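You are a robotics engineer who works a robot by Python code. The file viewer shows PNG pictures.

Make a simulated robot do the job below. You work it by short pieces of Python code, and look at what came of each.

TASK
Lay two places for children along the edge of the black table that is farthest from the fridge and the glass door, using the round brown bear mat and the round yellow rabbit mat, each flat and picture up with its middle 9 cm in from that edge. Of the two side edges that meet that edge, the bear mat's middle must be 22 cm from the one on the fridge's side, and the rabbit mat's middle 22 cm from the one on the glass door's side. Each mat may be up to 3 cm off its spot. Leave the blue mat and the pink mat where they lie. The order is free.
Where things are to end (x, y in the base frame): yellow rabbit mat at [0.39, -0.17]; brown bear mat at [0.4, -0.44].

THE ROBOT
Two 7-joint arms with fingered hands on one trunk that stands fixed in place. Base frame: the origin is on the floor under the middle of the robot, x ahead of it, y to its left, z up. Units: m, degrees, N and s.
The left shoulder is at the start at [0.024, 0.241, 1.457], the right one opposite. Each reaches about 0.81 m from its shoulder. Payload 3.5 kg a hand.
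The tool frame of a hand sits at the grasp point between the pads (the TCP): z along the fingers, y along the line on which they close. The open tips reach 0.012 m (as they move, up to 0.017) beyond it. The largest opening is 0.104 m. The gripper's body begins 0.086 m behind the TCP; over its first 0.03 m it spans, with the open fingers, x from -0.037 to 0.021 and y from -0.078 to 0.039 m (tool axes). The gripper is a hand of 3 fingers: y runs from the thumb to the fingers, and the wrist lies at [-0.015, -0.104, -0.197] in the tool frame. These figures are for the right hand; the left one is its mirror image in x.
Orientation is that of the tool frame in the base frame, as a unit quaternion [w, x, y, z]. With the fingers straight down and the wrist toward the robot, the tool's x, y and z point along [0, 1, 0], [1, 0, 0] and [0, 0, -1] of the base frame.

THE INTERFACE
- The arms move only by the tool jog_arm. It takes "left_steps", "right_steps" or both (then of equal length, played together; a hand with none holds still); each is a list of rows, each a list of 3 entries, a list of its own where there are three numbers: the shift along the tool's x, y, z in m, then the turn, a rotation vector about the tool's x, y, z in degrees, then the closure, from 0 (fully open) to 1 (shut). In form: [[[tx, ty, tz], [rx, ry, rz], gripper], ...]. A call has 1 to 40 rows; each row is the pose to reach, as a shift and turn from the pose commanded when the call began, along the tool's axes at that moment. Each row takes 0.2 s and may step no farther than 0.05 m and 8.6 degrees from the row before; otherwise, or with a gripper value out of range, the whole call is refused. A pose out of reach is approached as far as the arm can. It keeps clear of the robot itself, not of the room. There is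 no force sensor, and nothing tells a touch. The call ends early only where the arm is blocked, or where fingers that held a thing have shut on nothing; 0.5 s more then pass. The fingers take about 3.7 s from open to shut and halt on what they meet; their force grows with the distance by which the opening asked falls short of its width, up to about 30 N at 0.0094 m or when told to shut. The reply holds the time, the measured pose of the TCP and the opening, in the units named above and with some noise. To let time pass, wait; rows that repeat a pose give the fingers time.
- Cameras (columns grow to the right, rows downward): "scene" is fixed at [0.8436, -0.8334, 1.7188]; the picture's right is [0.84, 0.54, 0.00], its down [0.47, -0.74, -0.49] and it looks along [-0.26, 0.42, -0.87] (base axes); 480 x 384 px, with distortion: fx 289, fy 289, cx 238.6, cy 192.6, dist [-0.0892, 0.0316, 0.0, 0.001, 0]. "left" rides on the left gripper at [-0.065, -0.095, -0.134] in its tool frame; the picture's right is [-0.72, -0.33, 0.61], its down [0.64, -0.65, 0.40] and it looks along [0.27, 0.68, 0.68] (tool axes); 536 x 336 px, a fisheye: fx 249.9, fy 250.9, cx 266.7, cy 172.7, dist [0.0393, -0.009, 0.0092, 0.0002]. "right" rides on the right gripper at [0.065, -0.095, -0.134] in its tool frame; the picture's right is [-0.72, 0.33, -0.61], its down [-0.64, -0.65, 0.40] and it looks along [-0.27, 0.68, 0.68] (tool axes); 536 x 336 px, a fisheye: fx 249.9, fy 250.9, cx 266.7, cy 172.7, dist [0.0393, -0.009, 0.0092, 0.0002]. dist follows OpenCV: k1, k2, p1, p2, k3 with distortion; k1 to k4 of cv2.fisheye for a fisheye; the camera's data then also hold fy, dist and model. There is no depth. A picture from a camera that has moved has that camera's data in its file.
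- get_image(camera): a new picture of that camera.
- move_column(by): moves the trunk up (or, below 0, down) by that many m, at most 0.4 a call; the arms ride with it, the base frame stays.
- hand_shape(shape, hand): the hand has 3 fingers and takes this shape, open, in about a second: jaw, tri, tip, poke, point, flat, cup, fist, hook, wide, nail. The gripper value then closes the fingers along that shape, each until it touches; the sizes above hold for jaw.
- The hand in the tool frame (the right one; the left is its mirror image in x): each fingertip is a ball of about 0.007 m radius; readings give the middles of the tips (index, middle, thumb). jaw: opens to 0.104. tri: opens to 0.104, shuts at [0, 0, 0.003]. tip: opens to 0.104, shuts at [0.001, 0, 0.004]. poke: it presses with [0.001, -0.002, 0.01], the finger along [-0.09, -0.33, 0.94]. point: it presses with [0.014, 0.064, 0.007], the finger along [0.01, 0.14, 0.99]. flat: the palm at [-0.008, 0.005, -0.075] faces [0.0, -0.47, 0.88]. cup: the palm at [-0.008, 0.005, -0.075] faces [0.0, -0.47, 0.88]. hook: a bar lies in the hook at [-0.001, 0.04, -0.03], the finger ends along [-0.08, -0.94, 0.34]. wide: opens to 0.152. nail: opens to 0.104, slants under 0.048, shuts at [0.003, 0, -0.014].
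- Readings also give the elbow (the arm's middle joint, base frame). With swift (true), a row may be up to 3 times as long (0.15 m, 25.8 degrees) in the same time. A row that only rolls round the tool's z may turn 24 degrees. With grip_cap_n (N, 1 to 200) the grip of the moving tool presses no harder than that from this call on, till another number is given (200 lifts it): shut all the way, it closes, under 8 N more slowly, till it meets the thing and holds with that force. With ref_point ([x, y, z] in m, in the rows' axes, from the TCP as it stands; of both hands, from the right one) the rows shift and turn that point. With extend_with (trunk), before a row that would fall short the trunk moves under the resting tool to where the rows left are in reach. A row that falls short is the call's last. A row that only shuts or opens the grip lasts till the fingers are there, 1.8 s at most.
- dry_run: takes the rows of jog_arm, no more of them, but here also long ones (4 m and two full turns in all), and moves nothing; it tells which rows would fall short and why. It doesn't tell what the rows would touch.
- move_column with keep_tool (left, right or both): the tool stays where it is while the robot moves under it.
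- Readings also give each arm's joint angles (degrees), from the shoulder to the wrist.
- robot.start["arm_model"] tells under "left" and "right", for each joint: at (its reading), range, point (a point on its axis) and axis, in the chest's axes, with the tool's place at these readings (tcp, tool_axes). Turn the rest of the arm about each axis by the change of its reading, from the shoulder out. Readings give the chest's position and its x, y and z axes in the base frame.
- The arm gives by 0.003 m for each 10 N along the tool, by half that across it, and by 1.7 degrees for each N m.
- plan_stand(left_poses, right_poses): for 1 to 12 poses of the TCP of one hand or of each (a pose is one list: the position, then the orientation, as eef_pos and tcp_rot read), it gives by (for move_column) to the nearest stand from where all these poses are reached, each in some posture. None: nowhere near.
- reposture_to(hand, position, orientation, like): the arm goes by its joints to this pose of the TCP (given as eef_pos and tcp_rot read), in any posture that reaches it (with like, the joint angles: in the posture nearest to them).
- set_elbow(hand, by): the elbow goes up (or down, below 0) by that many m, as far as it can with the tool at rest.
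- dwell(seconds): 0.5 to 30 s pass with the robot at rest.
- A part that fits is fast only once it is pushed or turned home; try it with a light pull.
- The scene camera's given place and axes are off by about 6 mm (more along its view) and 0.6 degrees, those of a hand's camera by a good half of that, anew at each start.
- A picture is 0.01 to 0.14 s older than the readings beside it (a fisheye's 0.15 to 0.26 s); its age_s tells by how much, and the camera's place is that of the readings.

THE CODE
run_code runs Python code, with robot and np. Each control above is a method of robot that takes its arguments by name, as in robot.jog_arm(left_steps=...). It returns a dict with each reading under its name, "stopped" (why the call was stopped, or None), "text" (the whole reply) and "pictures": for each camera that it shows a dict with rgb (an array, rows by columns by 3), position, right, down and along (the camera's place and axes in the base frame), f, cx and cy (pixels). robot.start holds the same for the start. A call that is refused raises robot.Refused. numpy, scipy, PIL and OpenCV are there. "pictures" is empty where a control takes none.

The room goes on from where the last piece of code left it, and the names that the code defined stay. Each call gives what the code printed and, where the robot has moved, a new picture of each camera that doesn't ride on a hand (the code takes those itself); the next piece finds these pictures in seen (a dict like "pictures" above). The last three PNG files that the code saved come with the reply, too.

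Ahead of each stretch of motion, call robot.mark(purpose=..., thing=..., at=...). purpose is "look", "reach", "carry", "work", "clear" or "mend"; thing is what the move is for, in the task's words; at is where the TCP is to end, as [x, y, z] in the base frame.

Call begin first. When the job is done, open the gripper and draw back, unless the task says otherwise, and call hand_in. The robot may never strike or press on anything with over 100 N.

Request:
begin()

```text
The code runs in /workdir/runs/start0.
time: 0.0
left_eef_pos: [0.2844, 0.0001, 1.008]
left_tcp_rot: [-0.001, 0.707, 0.707, 0.0]
left_finger_gap: 0.1034
left_shape: jaw
left_fingertips: [[-0.0059, 0.0583, 0.0023], [0.0112, 0.0593, 0.0039], [0.0001, -0.0593, 0.0022]]
left_joint angles: [21.0, 14.7, -78.9, 112.0, -13.6, -94.3, 77.9]
left_elbow: [0.1357, 0.2892, 1.1791]
right_eef_pos: [0.2916, -0.4315, 1.003]
right_tcp_rot: [0.0, 0.707, 0.707, 0.0]
right_finger_gap: 0.1033
right_shape: jaw
right_fingertips: [[0.0065, 0.0577, 0.0027], [-0.0109, 0.0587, 0.0047], [-0.0006, -0.0597, 0.0022]]
right_joint angles: [-39.8, 52.1, 10.9, 113.6, 35.7, -37.3, 20.1]
right_elbow: [-0.0712, -0.4835, 1.301]
trunk travel left (down, up): [-0.551, 0.203]
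chest position: [0.0041, 0.0011, 1.4583]
chest axes: [[0.9999, -0.0002, -0.0117], [0.0002, 1.0, 0.0], [0.0117, 0.0, 0.9999]]
at 0 s; pictures: scene
```

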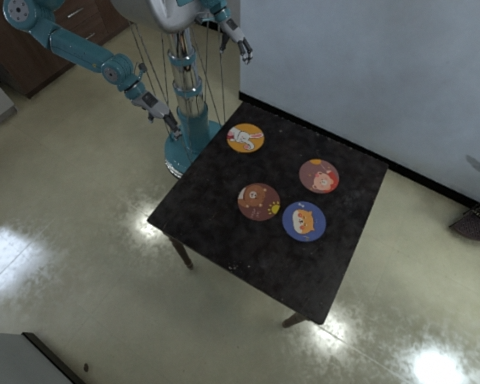

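```python
import cv2, json
from PIL import Image
print(robot.start.keys())
print({k:v for k,v in robot.start.items() if k not in('pictures','text')})
P={}
for c in ['scene','left','right']:
    r=robot.get_image(camera=c)
    p=r['pictures'][c]; P[c]=p
    print(c,{k:v for k,v in p.items() if k!='rgb'})
    im=Image.fromarray(np.array(p['rgb']).astype(np.uint8))
    im.resize((im.width*3,im.height*3),Image.LANCZOS).save(c+'.png')
```

```text
dict_keys(['stopped', 'text', 'time', 'left_eef_pos', 'left_tcp_rot', 'left_finger_gap', 'left_shape', 'left_fingertips', 'left_joint angles', 'left_elbow', 'right_eef_pos', 'right_tcp_rot', 'right_finger_gap', 'right_shape', 'right_fingertips', 'right_joint angles', 'right_elbow', 'trunk travel left (down, up)', 'chest position', 'chest axes', 'pictures', 'arm_model'])
{'stopped': None, 'time': 0.0, 'left_eef_pos': [0.2844, 0.0001, 1.008], 'left_tcp_rot': [-0.001, 0.707, 0.707, 0.0], 'left_finger_gap': 0.1034, 'left_shape': 'jaw', 'left_fingertips': [[-0.0059, 0.0583, 0.0023], [0.0112, 0.0593, 0.0039], [0.0001, -0.0593, 0.0022]], 'left_joint angles': [21.0, 14.7, -78.9, 112.0, -13.6, -94.3, 77.9], 'left_elbow': [0.1357, 0.2892, 1.1791], 'right_eef_pos': [0.2916, -0.4315, 1.003], 'right_tcp_rot': [0.0, 0.707, 0.707, 0.0], 'right_finger_gap': 0.1033, 'right_shape': 'jaw', 'right_fingertips': [[0.0065, 0.0577, 0.0027], [-0.0109, 0.0587, 0.0047], [-0.0006, -0.0597, 0.0022]], 'right_joint angles': [-39.8, 52.1, 10.9, 113.6, 35.7, -37.3, 20.1], 'right_elbow': [-0.0712, -0.4835, 1.301], 'trunk travel left (down, up)': [-0.551, 0.203], 'chest position': [0.0041, 0.0011, 1.4583], 'chest axes': [[0.9999, -0.0002, -0.0117], [0.0002, 1.0, 0.0], [0.0117, 0.0, 0.9999]], 'arm_model': {'left': {'at': [21.04, 14.7, -78.87, 111.98, -13.58, -94.32, 77.88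], 'range': [[-66.0, 170.0], [-23.0, 147.0], [-147.0, 147.0], [2.0, 144.0], [-164.0, 164.0], [-115.0, 115.0], [-172.0, 172.0]], 'point': [[0.02, 0.1735, 0.0], [0.02, 0.2405, 0.0], [0.0514, 0.2635, -0.0817], [0.1325, 0.2898, -0.277], [0.1553, 0.1995, -0.2861], [0.1781, 0.0149, -0.2508], [0.2117, 0.0149, -0.2943]], 'axis': [[0.0, -1.0, 0.0], [0.9333, 0.0, 0.359], [-0.3473, -0.2538, 0.9028], [-0.8982, -0.1868, -0.398], [-0.12, 0.9751, -0.1867], [-0.7738, -0.2097, -0.5977], [-0.6112, -0.001, 0.7915]], 'slides': [False, False, False, False, False, False, False], 'tcp': [0.2848, 0.0, -0.4468], 'tool_axes': [[-0.0004, 1.0, 0.001], [0.9999, 0.0003, 0.0118], [0.0118, 0.001, -0.9999]]}, 'right': {'at': [-39.8, 52.13, 10.94, 113.55, 35.69, -37.29, 20.09], 'range': [[-66.0, 170.0], [-23.0, 147.0], [-147.0, 147.0], [2.0, 144.0], [-164.0, 164.0], [-115.0, 115.0], [-172.0, 172.0]], 'point': [[0.02, -0.1735, 0.0], [0.02, -0.2405, 0.0], [-0.0156, -0.3119, -0.0427], [-0.0741, -0.4819, -0.157], [0.0087, -0.4855, -0.2005], [0.186, -0.446, -0.2539], [0.2196, -0.446, -0.2974]], 'axis': [[0.0, -1.0, 0.0], [-0.7683, 0.0, 0.6401], [-0.393, -0.7894, -0.4717], [0.3503, -0.6028, 0.7169], [0.9364, 0.2086, -0.2822], [0.2725, -0.9389, 0.2103], [0.6111, 0.0, -0.7916]], 'slides': [False, False, False, False, False, False, False], 'tcp': [0.2927, -0.4309, -0.4499], 'tool_axes': [[-0.0006, 1.0, -0.0004], [0.9999, 0.0006, 0.0116], [0.0116, -0.0004, -0.9999]]}}}
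scene {'position': array([ 0.8436, -0.8334,  1.7188]), 'right': array([0.8443, 0.5359, 0.    ]), 'down': array([ 0.4666, -0.7351, -0.4918]), 'along': array([-0.2635,  0.4152, -0.8707]), 'f': 289.0, 'cx': 238.6, 'cy': 192.6, 'fy': 289.0, 'dist': array([-0.0892,  0.0316,  0.    ,  0.001 ,  0.    ]), 'model': 'radial', 'age_s': 0.089}
left {'position': array([ 0.1882, -0.0655,  1.1407]), 'right': array([-0.3275, -0.7187, -0.6134]), 'down': array([-0.6534,  0.6411, -0.4024]), 'along': array([ 0.6825,  0.2689, -0.6797]), 'f': 249.9, 'cx': 266.7, 'cy': 172.7, 'fy': 250.9, 'dist': array([ 0.0393, -0.009 ,  0.0092,  0.0002]), 'model': 'fisheye', 'age_s': 0.228}
right {'position': array([ 0.195 , -0.3661,  1.1385]), 'right': array([ 0.3265, -0.7186,  0.614 ]), 'down': array([-0.653 , -0.6411, -0.4033]), 'along': array([ 0.6835, -0.2693, -0.6785]), 'f': 249.9, 'cx': 266.7, 'cy': 172.7, 'fy': 250.9, 'dist': array([ 0.0393, -0.009 ,  0.0092,  0.0002]), 'model': 'fisheye', 'age_s': 0.233}
at 0 s; pictures: scene.png, left.png, right.png
```

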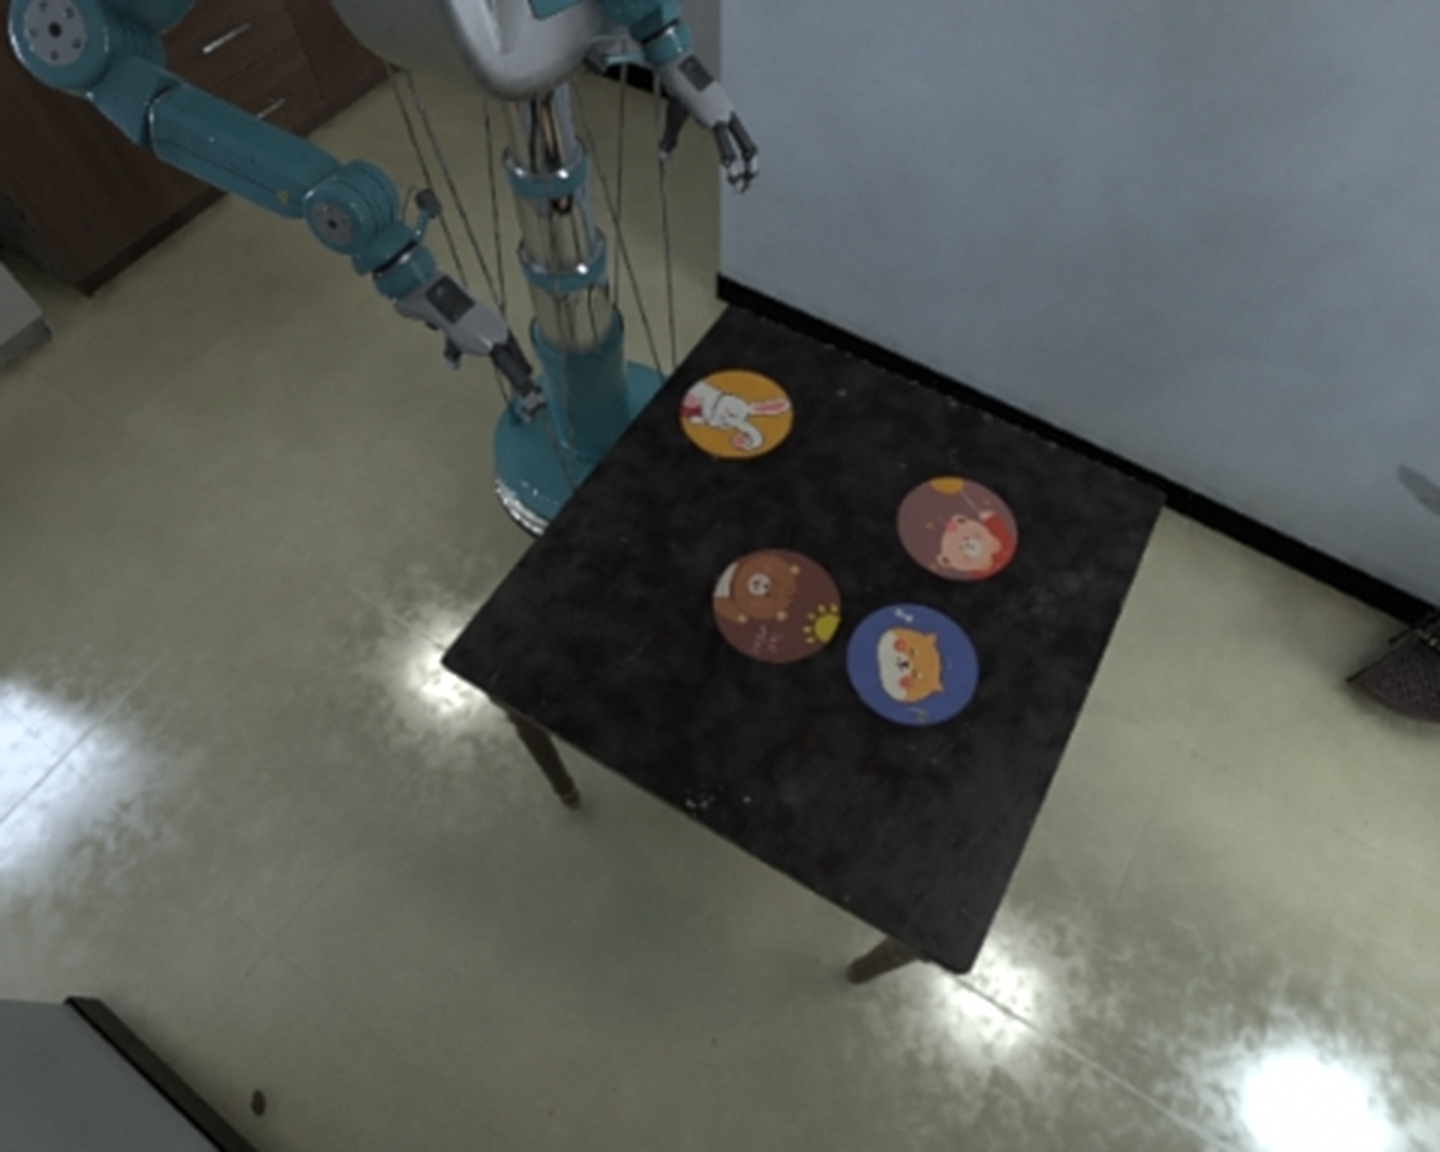

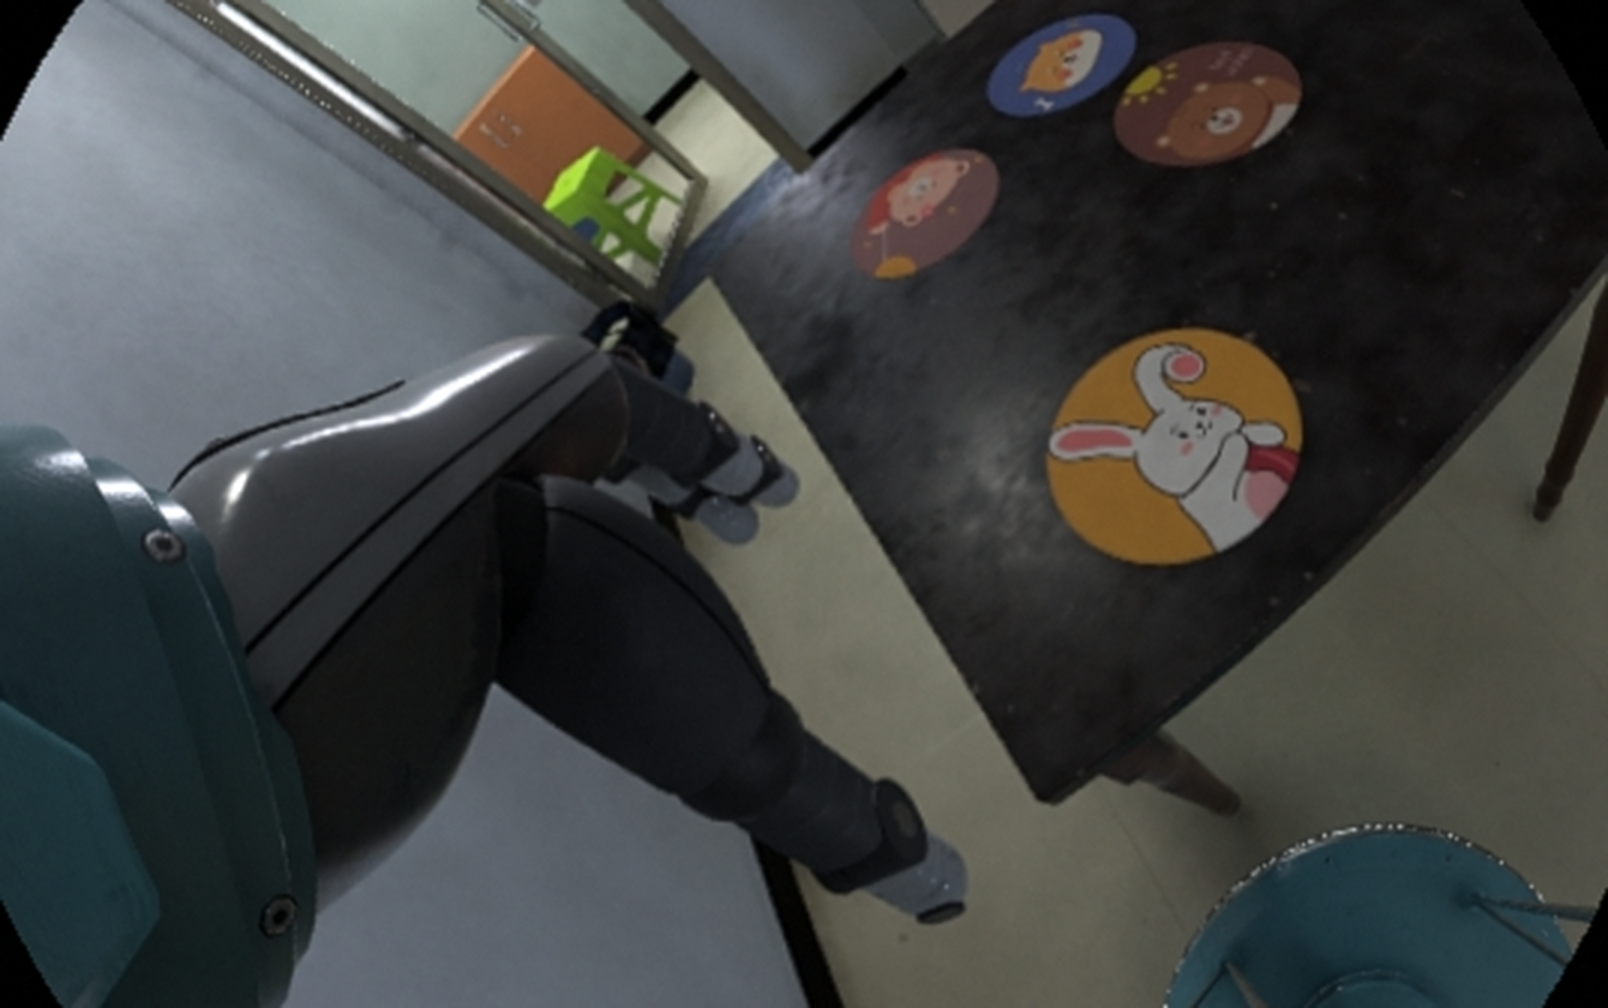

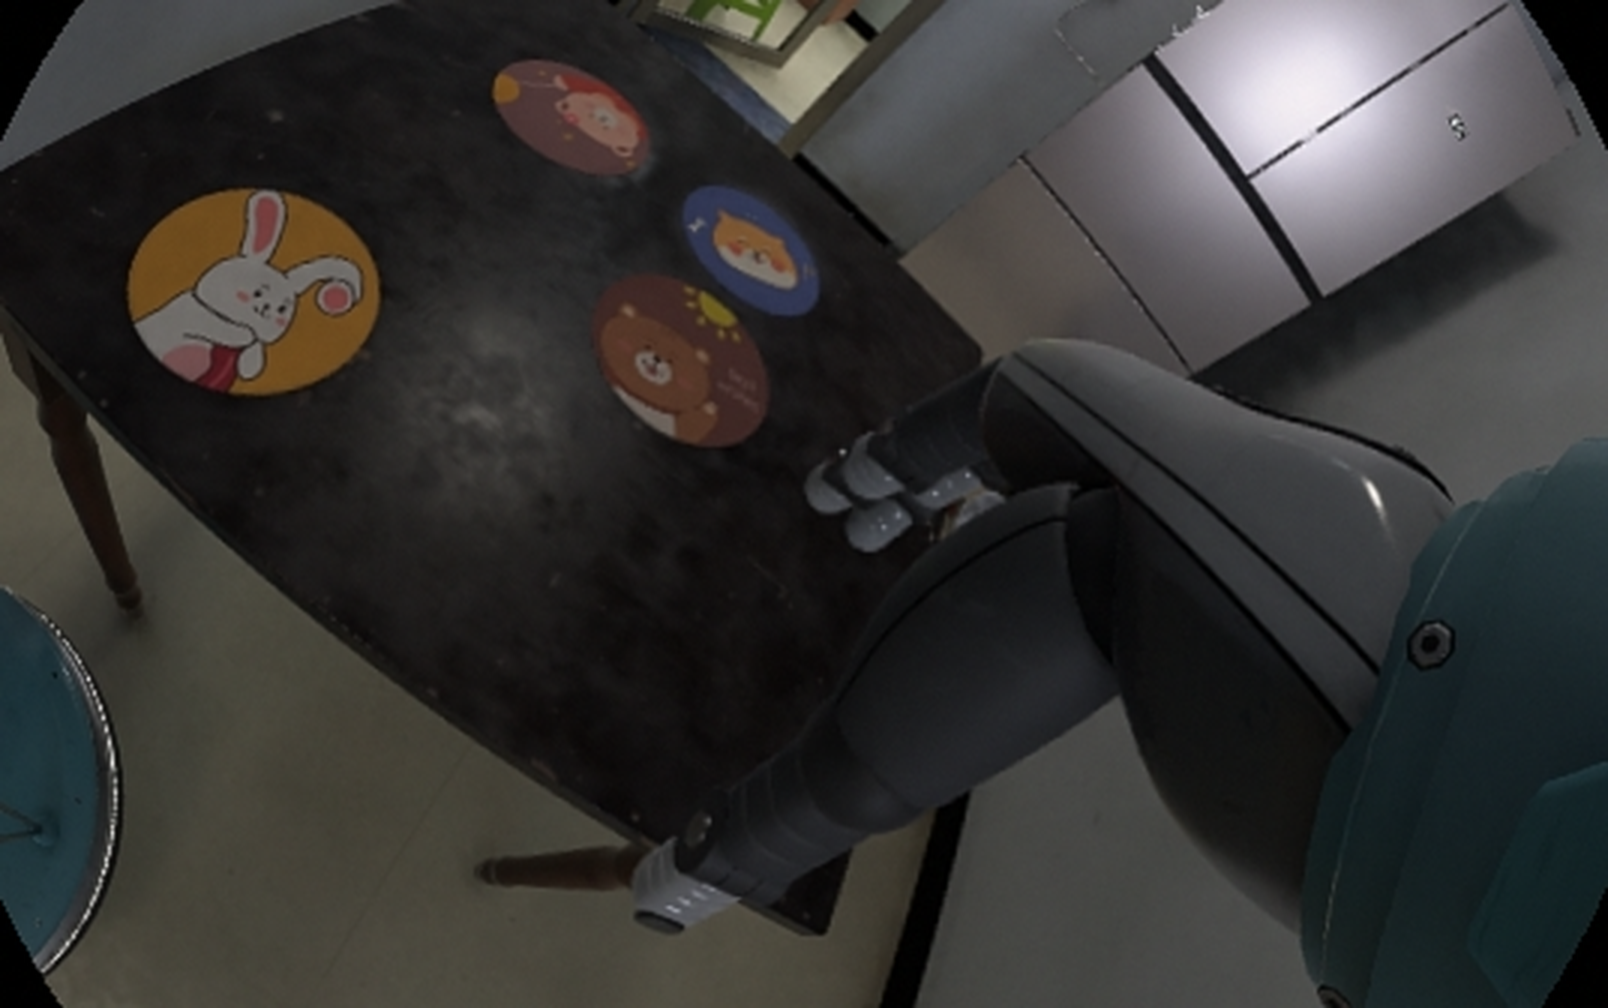

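```python
def KD(p):
    return np.array([[p['f'],0,p['cx']],[0,p['fy'],p['cy']],[0,0,1.]]), np.array(p['dist'],float)
def Rc(p): return np.array([p['right'],p['down'],p['along']],float)
def ray(p,uv):
    K,D=KD(p); uv=np.array(uv,float).reshape(-1,1,2)
    if p['model']=='fisheye': n=cv2.fisheye.undistortPoints(uv,K,D)
    else: n=cv2.undistortPoints(uv,K,D)
    n=n.reshape(-1,2); d=np.c_[n,np.ones(len(n))]@Rc(p)
    return d/np.linalg.norm(d,axis=1)[:,None]
def proj(p,X):
    K,D=KD(p); Xc=(np.array(X,float).reshape(-1,3)-p['position'])@Rc(p).T
    if p['model']=='fisheye':
        r=np.hypot(Xc[:,0],Xc[:,1]); th=np.arctan2(r,Xc[:,2])
        td=th*(1+D[0]*th**2+D[1]*th**4+D[2]*th**6+D[3]*th**8)
        return np.c_[K[0,0]*td*Xc[:,0]/r+K[0,2],K[1,1]*td*Xc[:,1]/r+K[1,2]]
    return cv2.projectPoints(Xc.reshape(-1,1,3),np.zeros(3),np.zeros(3),K,D)[0].reshape(-1,2)
def onz(p,uv,z):
    d=ray(p,uv); o=np.array(p['position']); return o+d*((z-o[2])/d[:,2])[:,None]
def tri(obs):
    A=np.zeros((3,3));b=np.zeros(3)
    for p,uv in obs:
        d=ray(p,uv)[0]; M=np.eye(3)-np.outer(d,d); A+=M; b+=M@p['position']
    X=np.linalg.solve(A,b)
    return X,[np.round(proj(p,X)[0]-uv,1) for p,uv in obs]
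def u3(x,y): return np.array([(x+.5)/3-.5,(y+.5)/3-.5])
S,L,R=P['scene'],P['left'],P['right']
print('bear nose',tri([(S,u3(759,584)),(L,u3(1222,122)),(R,u3(653,367))]))
print('rabbit ear',tri([(S,u3(741,439)),(L,u3(1185,365)),(R,u3(337,296))]))
print('sun',tri([(S,u3(826,627)),(L,u3(1146,80)),(R,u3(714,306))]))
print('corner NL',tri([(S,u3(731,307)),(L,u3(1042,797))]))
print('corner NR',tri([(S,u3(442,660)),(R,u3(826,931))]))
print('corner FL',tri([(S,u3(1166,494)),(L,u3(710,274))]))
print('corner FR',tri([(S,u3(968,972)),(R,u3(982,350))]))
def top(p,z,x0=0.2,x1=1.1,y0=-0.75,y1=0.15,res=0.001):
    xs=np.arange(x1,x0,-res); ys=np.arange(y1,y0,-res)
    X,Y=np.meshgrid(xs,ys,indexing='ij')
    uv=proj(p,np.c_[X.ravel(),Y.ravel(),np.full(X.size,z)]).reshape(*X.shape,2).astype(np.float32)
    return cv2.remap(np.array(p['rgb']).astype(np.uint8),uv[...,0],uv[...,1],cv2.INTER_CUBIC)
```

```text
bear nose (array([ 0.59805078, -0.35763755,  0.75359305]), [array([-1.6,  1. ]), array([-1.8, -0.5]), array([-1.2, -1.2])])
rabbit ear (array([ 0.45797356, -0.17750312,  0.75746326]), [array([-1.9,  1.5]), array([-3. , -0.5]), array([-1.4, -2.4])])
sun (array([ 0.69872144, -0.36462277,  0.75468737]), [array([-1.7,  0.6]), array([-2.9,  0.1]), array([-0. ,  0.3])])
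corner NL (array([0.30638688, 0.04140666, 0.75664958]), [array([-1.5,  0.8]), array([-4.8, -0.5])])
corner NR (array([ 0.32622108, -0.65299209,  0.7558243 ]), [array([-1. ,  0.1]), array([-0.8, -1.8])])
corner FL (array([1.0015762 , 0.06486413, 0.74784621]), [array([-1.9,  2.1]), array([-3.1, -0. ])])
corner FR (array([ 1.02097143, -0.63222135,  0.75111735]), [array([-1. ,  0.7]), array([-0.3, -1. ])])
at 0 s; pictures: none, as the robot has not moved
```

```python
for n,p in P.items():
    t=top(p,0.753)
    t=np.clip(255*(t/255.)**0.7,0,255).astype(np.uint8)
    for x in np.arange(0.2,1.11,0.1):
        r=int(round((1.1-x)*1000)); cv2.line(t,(0,r),(20,r),(255,255,0),1); cv2.putText(t,'%.1f'%x,(22,r),0,0.4,(255,255,0))
    for y in np.arange(-0.7,0.11,0.1):
        c=int(round((0.15-y)*1000)); cv2.line(t,(c,0),(c,20),(255,255,0),1); cv2.putText(t,'%.1f'%y,(c,32),0,0.4,(255,255,0))
    for x,y in [(0.39,-0.17),(0.4,-0.44)]:
        cv2.drawMarker(t,(int((0.15-y)*1000),int((1.1-x)*1000)),(0,255,0))
    Image.fromarray(t).save('top_'+n+'.png')
```

```text
at 0 s; pictures: top_scene.png, top_left.png, top_right.png
```

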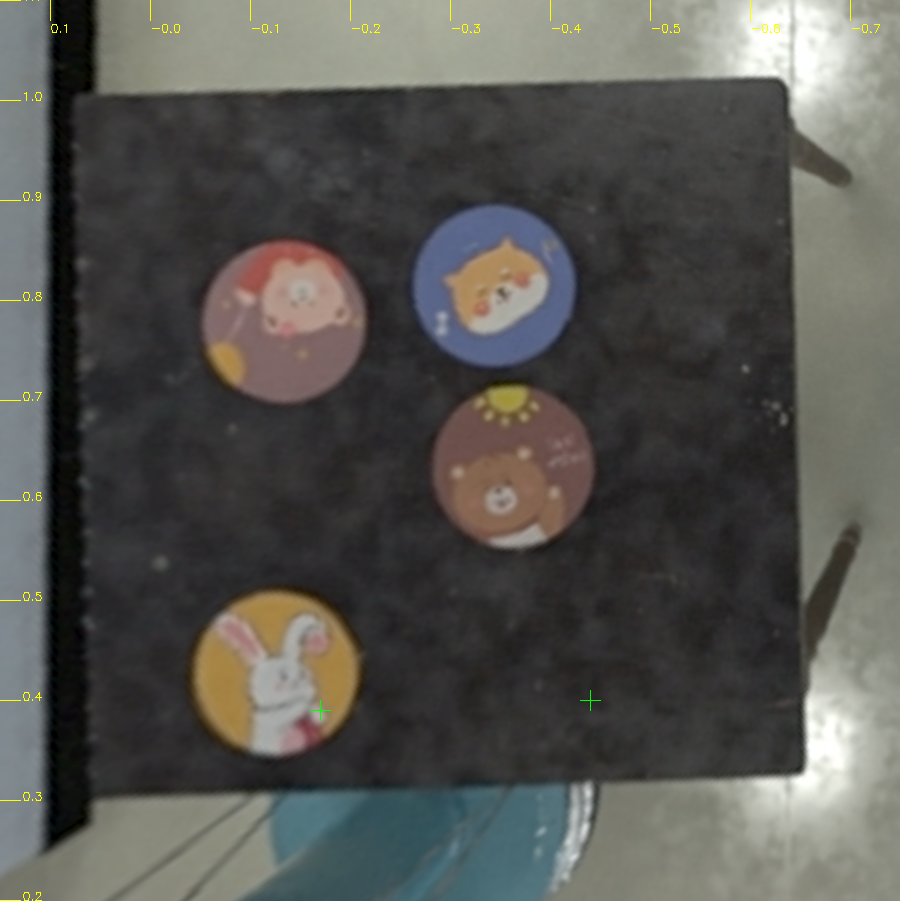

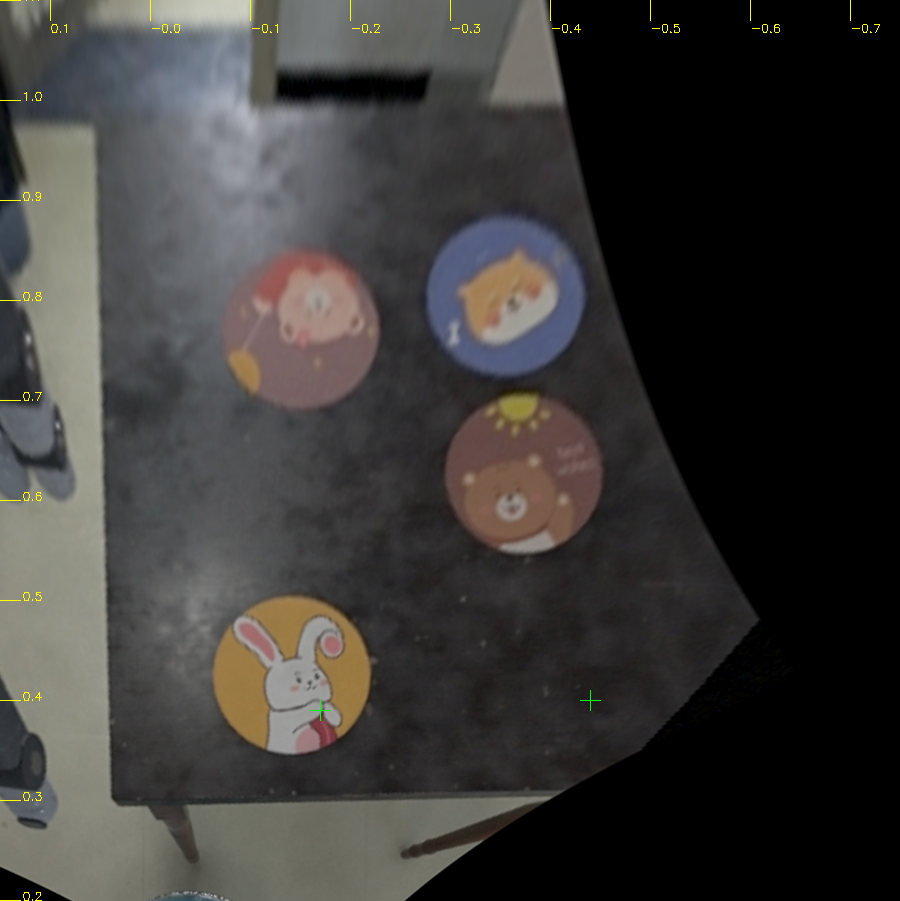

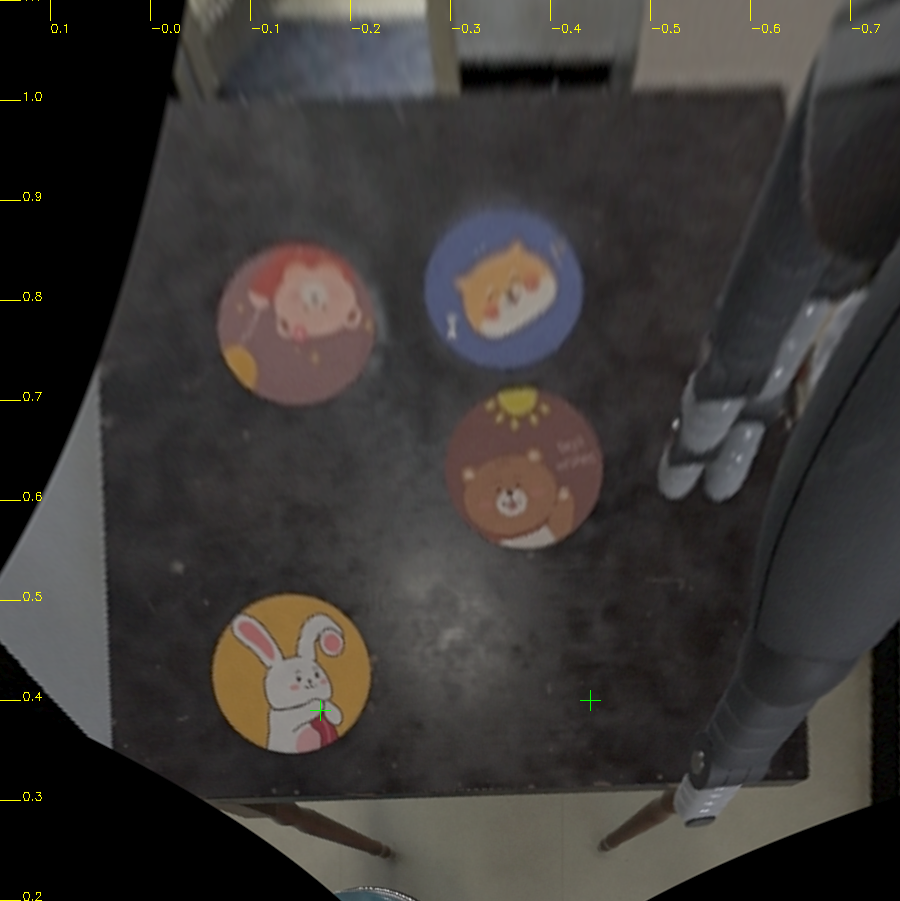

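```python
q=[0,0.7071,0.7071,0]
for kw in [dict(right_poses=[[0.63,-0.374,0.765]+q,[0.403,-0.437,0.765]+q,[0.63,-0.374,0.81]+q]),
           dict(right_poses=[[0.61,-0.379,0.765]+q,[0.383,-0.44,0.765]+q]),
           dict(right_poses=[[0.426,-0.142,0.765]+q,[0.394,-0.173,0.765]+q]),
           dict(left_poses=[[0.426,-0.142,0.765]+q,[0.394,-0.173,0.765]+q])]:
    r=robot.plan_stand(**kw); print(r['text'])
# zoom on the mat rim
a=np.array(L['rgb']).astype(np.uint8)[95:205,335:450]
b=np.array(R['rgb']).astype(np.uint8)[45:155,30:145]
im=np.hstack([a,b]); im=(255*(im/255.)**0.7).astype(np.uint8)
Image.fromarray(im).resize((im.shape[1]*7,im.shape[0]*7),Image.BICUBIC).save('z.png')
```

```text
by: -0.4
by: -0.4
by: -0.2
by: -0.4
at 0 s; pictures: scene, z.png
```

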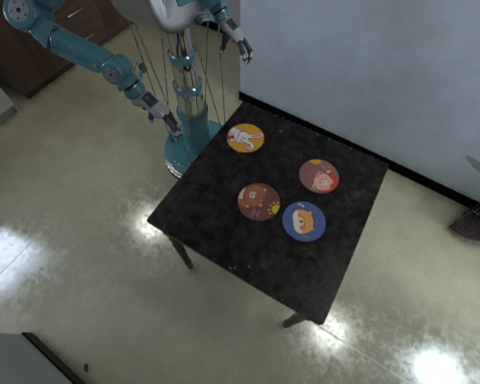

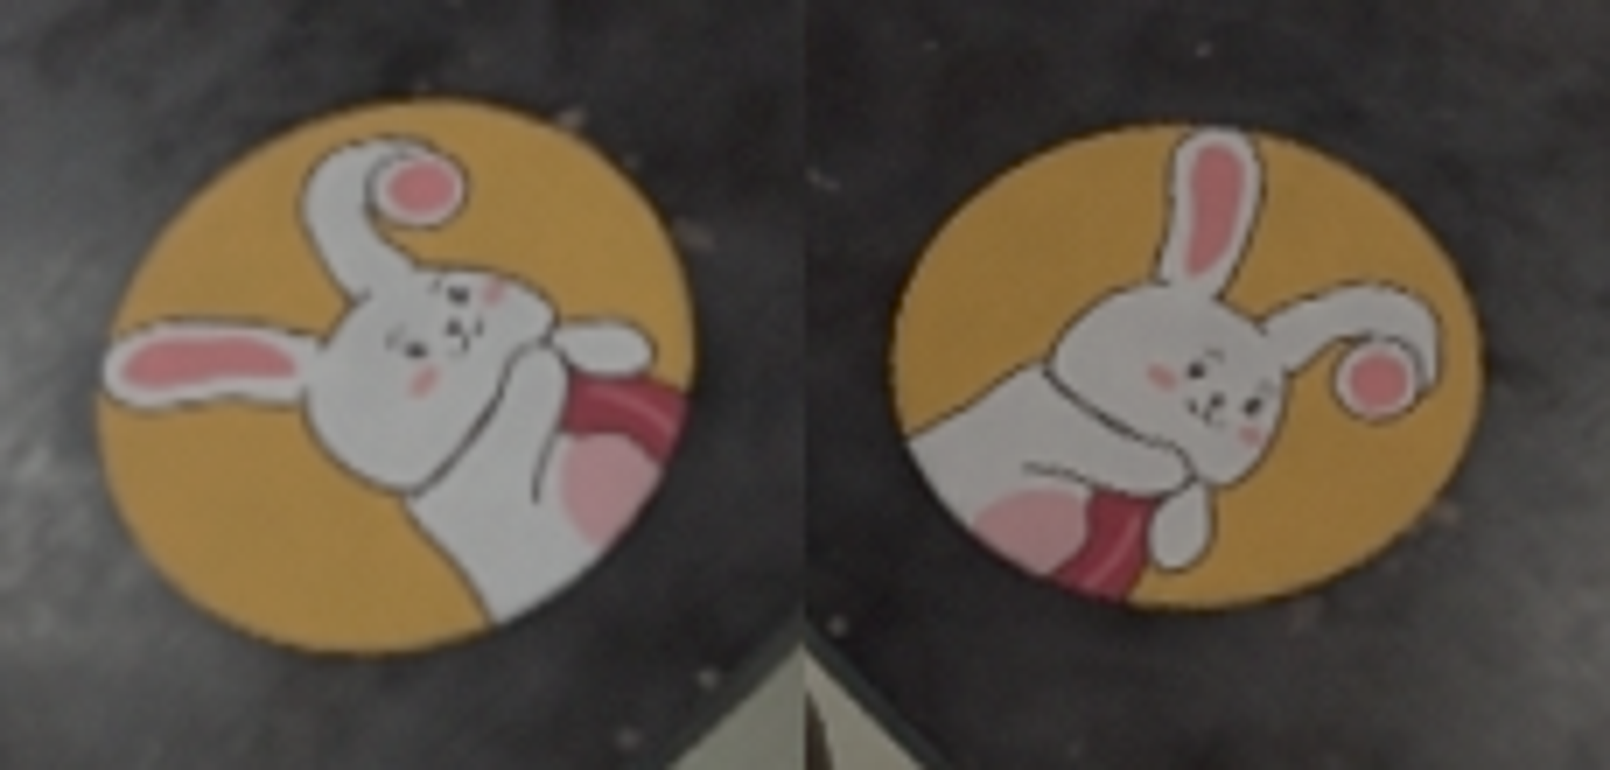

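```python
from scipy.spatial.transform import Rotation as Ro, Slerp
def Rq(q): return Ro.from_quat([q[1],q[2],q[3],q[0]])
def qR(r): x=r.as_quat(); return [x[3],x[0],x[1],x[2]]
Rd=Rq([0,0.70710678,0.70710678,0])
st=robot.start
def row(p0,R0,p,Rr,g):
    return [R0.inv().apply(np.array(p)-p0).tolist(),np.degrees((R0.inv()*Rr).as_rotvec()).tolist(),float(g)]
p0=np.array(st['right_eef_pos']);R0=Rq(st['right_tcp_rot'])
for dz in [0,0.15,0.2,0.25,0.3,0.35]:
    for x in [0.63,0.60]:
        r=robot.dry_run(right_steps=[row(p0,R0,[x,-0.374,0.765+dz],Rd,0)])
        print(dz,x,r['text'])
for dz in [0.15,0.2,0.25,0.3,0.35]:
    r=robot.dry_run(right_steps=[row(p0,R0,[.426,-0.142,0.765+dz],Rd,0),row(p0,R0,[.394,-0.173,0.765+dz],Rd,0)])
    print('rab',dz,r['text'])
```

```text
0 0.63 right hand would fall short: row 1 (row 1: the arm is stretched; short by 0.149 m and 0.0 degrees; the last pose is in reach with the trunk moved by -0.25 m; with extend_with the robot looks for a place from which the rows are in reach)
right fingertips at the last pose, as now bent (base frame): [[0.688, -0.367, 0.763], [0.689, -0.384, 0.762], [0.571, -0.373, 0.764]]
0 0.6 right hand would fall short: row 1 (row 1: the arm is stretched; short by 0.129 m and 0.0 degrees; the last pose is in reach with the trunk moved by -0.25 m; with extend_with the robot looks for a place from which the rows are in reach)
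right fingertips at the last pose, as now bent (base frame): [[0.658, -0.367, 0.763], [0.659, -0.384, 0.762], [0.541, -0.373, 0.764]]
0.15 0.63 right hand would fall short: row 1 (row 1: the arm is stretched; short by 0.051 m and 0.0 degrees; the last pose is in reach with the trunk moved by -0.15 m; with extend_with the robot looks for a place from which the rows are in reach)
right fingertips at the last pose, as now bent (base frame): [[0.688, -0.367, 0.913], [0.689, -0.384, 0.912], [0.571, -0.373, 0.914]]
0.15 0.6 right hand would fall short: row 1 (row 1: the arm is stretched; short by 0.023 m and 0.0 degrees; the last pose is in reach with the trunk moved by -0.15 m; with extend_with the robot looks for a place from which the rows are in reach)
right fingertips at the last pose, as now bent (base frame): [[0.658, -0.367, 0.913], [0.659, -0.384, 0.912], [0.541, -0.373, 0.914]]
0.2 0.63 right hand would fall short: row 1 (row 1: the arm is stretched; short by 0.021 m and 0.0 degrees; the last pose is in reach with the trunk moved by -0.15 m; with extend_with the robot looks for a place from which the rows are in reach)
right fingertips at the last pose, as now bent (base frame): [[0.688, -0.367, 0.963], [0.689, -0.384, 0.962], [0.571, -0.373, 0.964]]
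0.2 0.6 every row is in reach
right fingertips at the last pose, as now bent (base frame): [[0.658, -0.367, 0.963], [0.659, -0.384, 0.962], [0.541, -0.373, 0.964]]
0.25 0.63 every row is in reach
right fingertips at the last pose, as now bent (base frame): [[0.688, -0.367, 1.013], [0.689, -0.384, 1.012], [0.571, -0.373, 1.014]]
0.25 0.6 every row is in reach
right fingertips at the last pose, as now bent (base frame): [[0.658, -0.367, 1.013], [0.659, -0.384, 1.012], [0.541, -0.373, 1.014]]
0.3 0.63 every row is in reach
right fingertips at the last pose, as now bent (base frame): [[0.688, -0.367, 1.063], [0.689, -0.384, 1.062], [0.571, -0.373, 1.064]]
0.3 0.6 every row is in reach
right fingertips at the last pose, as now bent (base frame): [[0.658, -0.367, 1.063], [0.659, -0.384, 1.062], [0.541, -0.373, 1.064]]
0.35 0.63 every row is in reach
right fingertips at the last pose, as now bent (base frame): [[0.688, -0.367, 1.113], [0.689, -0.384, 1.112], [0.571, -0.373, 1.114]]
0.35 0.6 every row is in reach
right fingertips at the last pose, as now bent (base frame): [[0.658, -0.367, 1.113], [0.659, -0.384, 1.112], [0.541, -0.373, 1.114]]
rab 0.15 every row is in reach
right fingertips at the last pose, as now bent (base frame): [[0.452, -0.166, 0.913], [0.453, -0.183, 0.912], [0.335, -0.172, 0.914]]
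rab 0.2 every row is in reach
right fingertips at the last pose, as now bent (base frame): [[0.452, -0.166, 0.963], [0.453, -0.183, 0.962], [0.335, -0.172, 0.964]]
rab 0.25 every row is in reach
right fingertips at the last pose, as now bent (base frame): [[0.452, -0.166, 1.013], [0.453, -0.183, 1.012], [0.335, -0.172, 1.014]]
rab 0.3 every row is in reach
right fingertips at the last pose, as now bent (base frame): [[0.452, -0.166, 1.063], [0.453, -0.183, 1.062], [0.335, -0.172, 1.064]]
rab 0.35 every row is in reach
right fingertips at the last pose, as now bent (base frame): [[0.452, -0.166, 1.113], [0.453, -0.183, 1.112], [0.335, -0.172, 1.114]]
at 0 s; pictures: scene
```

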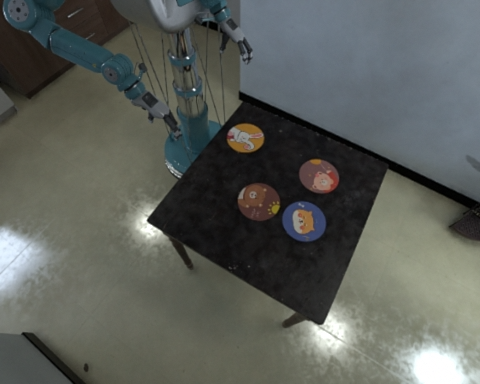

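```python
robot.mark(purpose='reach',thing='yellow rabbit mat',at=[0.292,-0.432,0.79])
st=robot.move_column(by=-0.213); print(st['text'])
def snap(cams=('left','right'),save=True):
    out={}
    for c in cams:
        p=robot.get_image(camera=c)['pictures'][c]; out[c]=p
        if save:
            a=np.array(p['rgb']); a=(255*(a/255.)**0.75).astype(np.uint8)
            im=Image.fromarray(a); im.resize((im.width*3,im.height*3),Image.LANCZOS).save(c+'.png')
    return out
P1=snap()
```

```text
time: 3.2
left_eef_pos: [0.2776, 0.0012, 0.7794]
left_tcp_rot: [-0.021, 0.707, 0.707, -0.02]
left_finger_gap: 0.1034
left_shape: jaw
left_fingertips: [[-0.0059, 0.0583, 0.0023], [0.0112, 0.0593, 0.0039], [0.0001, -0.0593, 0.0022]]
left_joint angles: [7.2, 10.3, -65.5, 113.1, -25.0, -90.0, 63.2]
left_elbow: [0.0748, 0.2703, 0.9419]
right_eef_pos: [0.2904, -0.4314, 0.7929]
right_tcp_rot: [0.0, 0.707, 0.707, 0.0]
right_finger_gap: 0.1033
right_shape: jaw
right_fingertips: [[0.0065, 0.0577, 0.0027], [-0.0109, 0.0587, 0.0047], [-0.0006, -0.0597, 0.0022]]
right_joint angles: [-42.7, 48.0, 17.2, 117.3, 36.5, -36.3, 16.2]
right_elbow: [-0.0738, -0.4717, 1.0916]
trunk travel left (down, up): [-0.338, 0.416]
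chest position: [0.0348, 0.0002, 1.2449]
chest axes: [[0.9951, 0.0, -0.0988], [0.0, 1.0, 0.0], [0.0988, 0.0, 0.9951]]
at 3 s; pictures: scene, left.png, right.png
```

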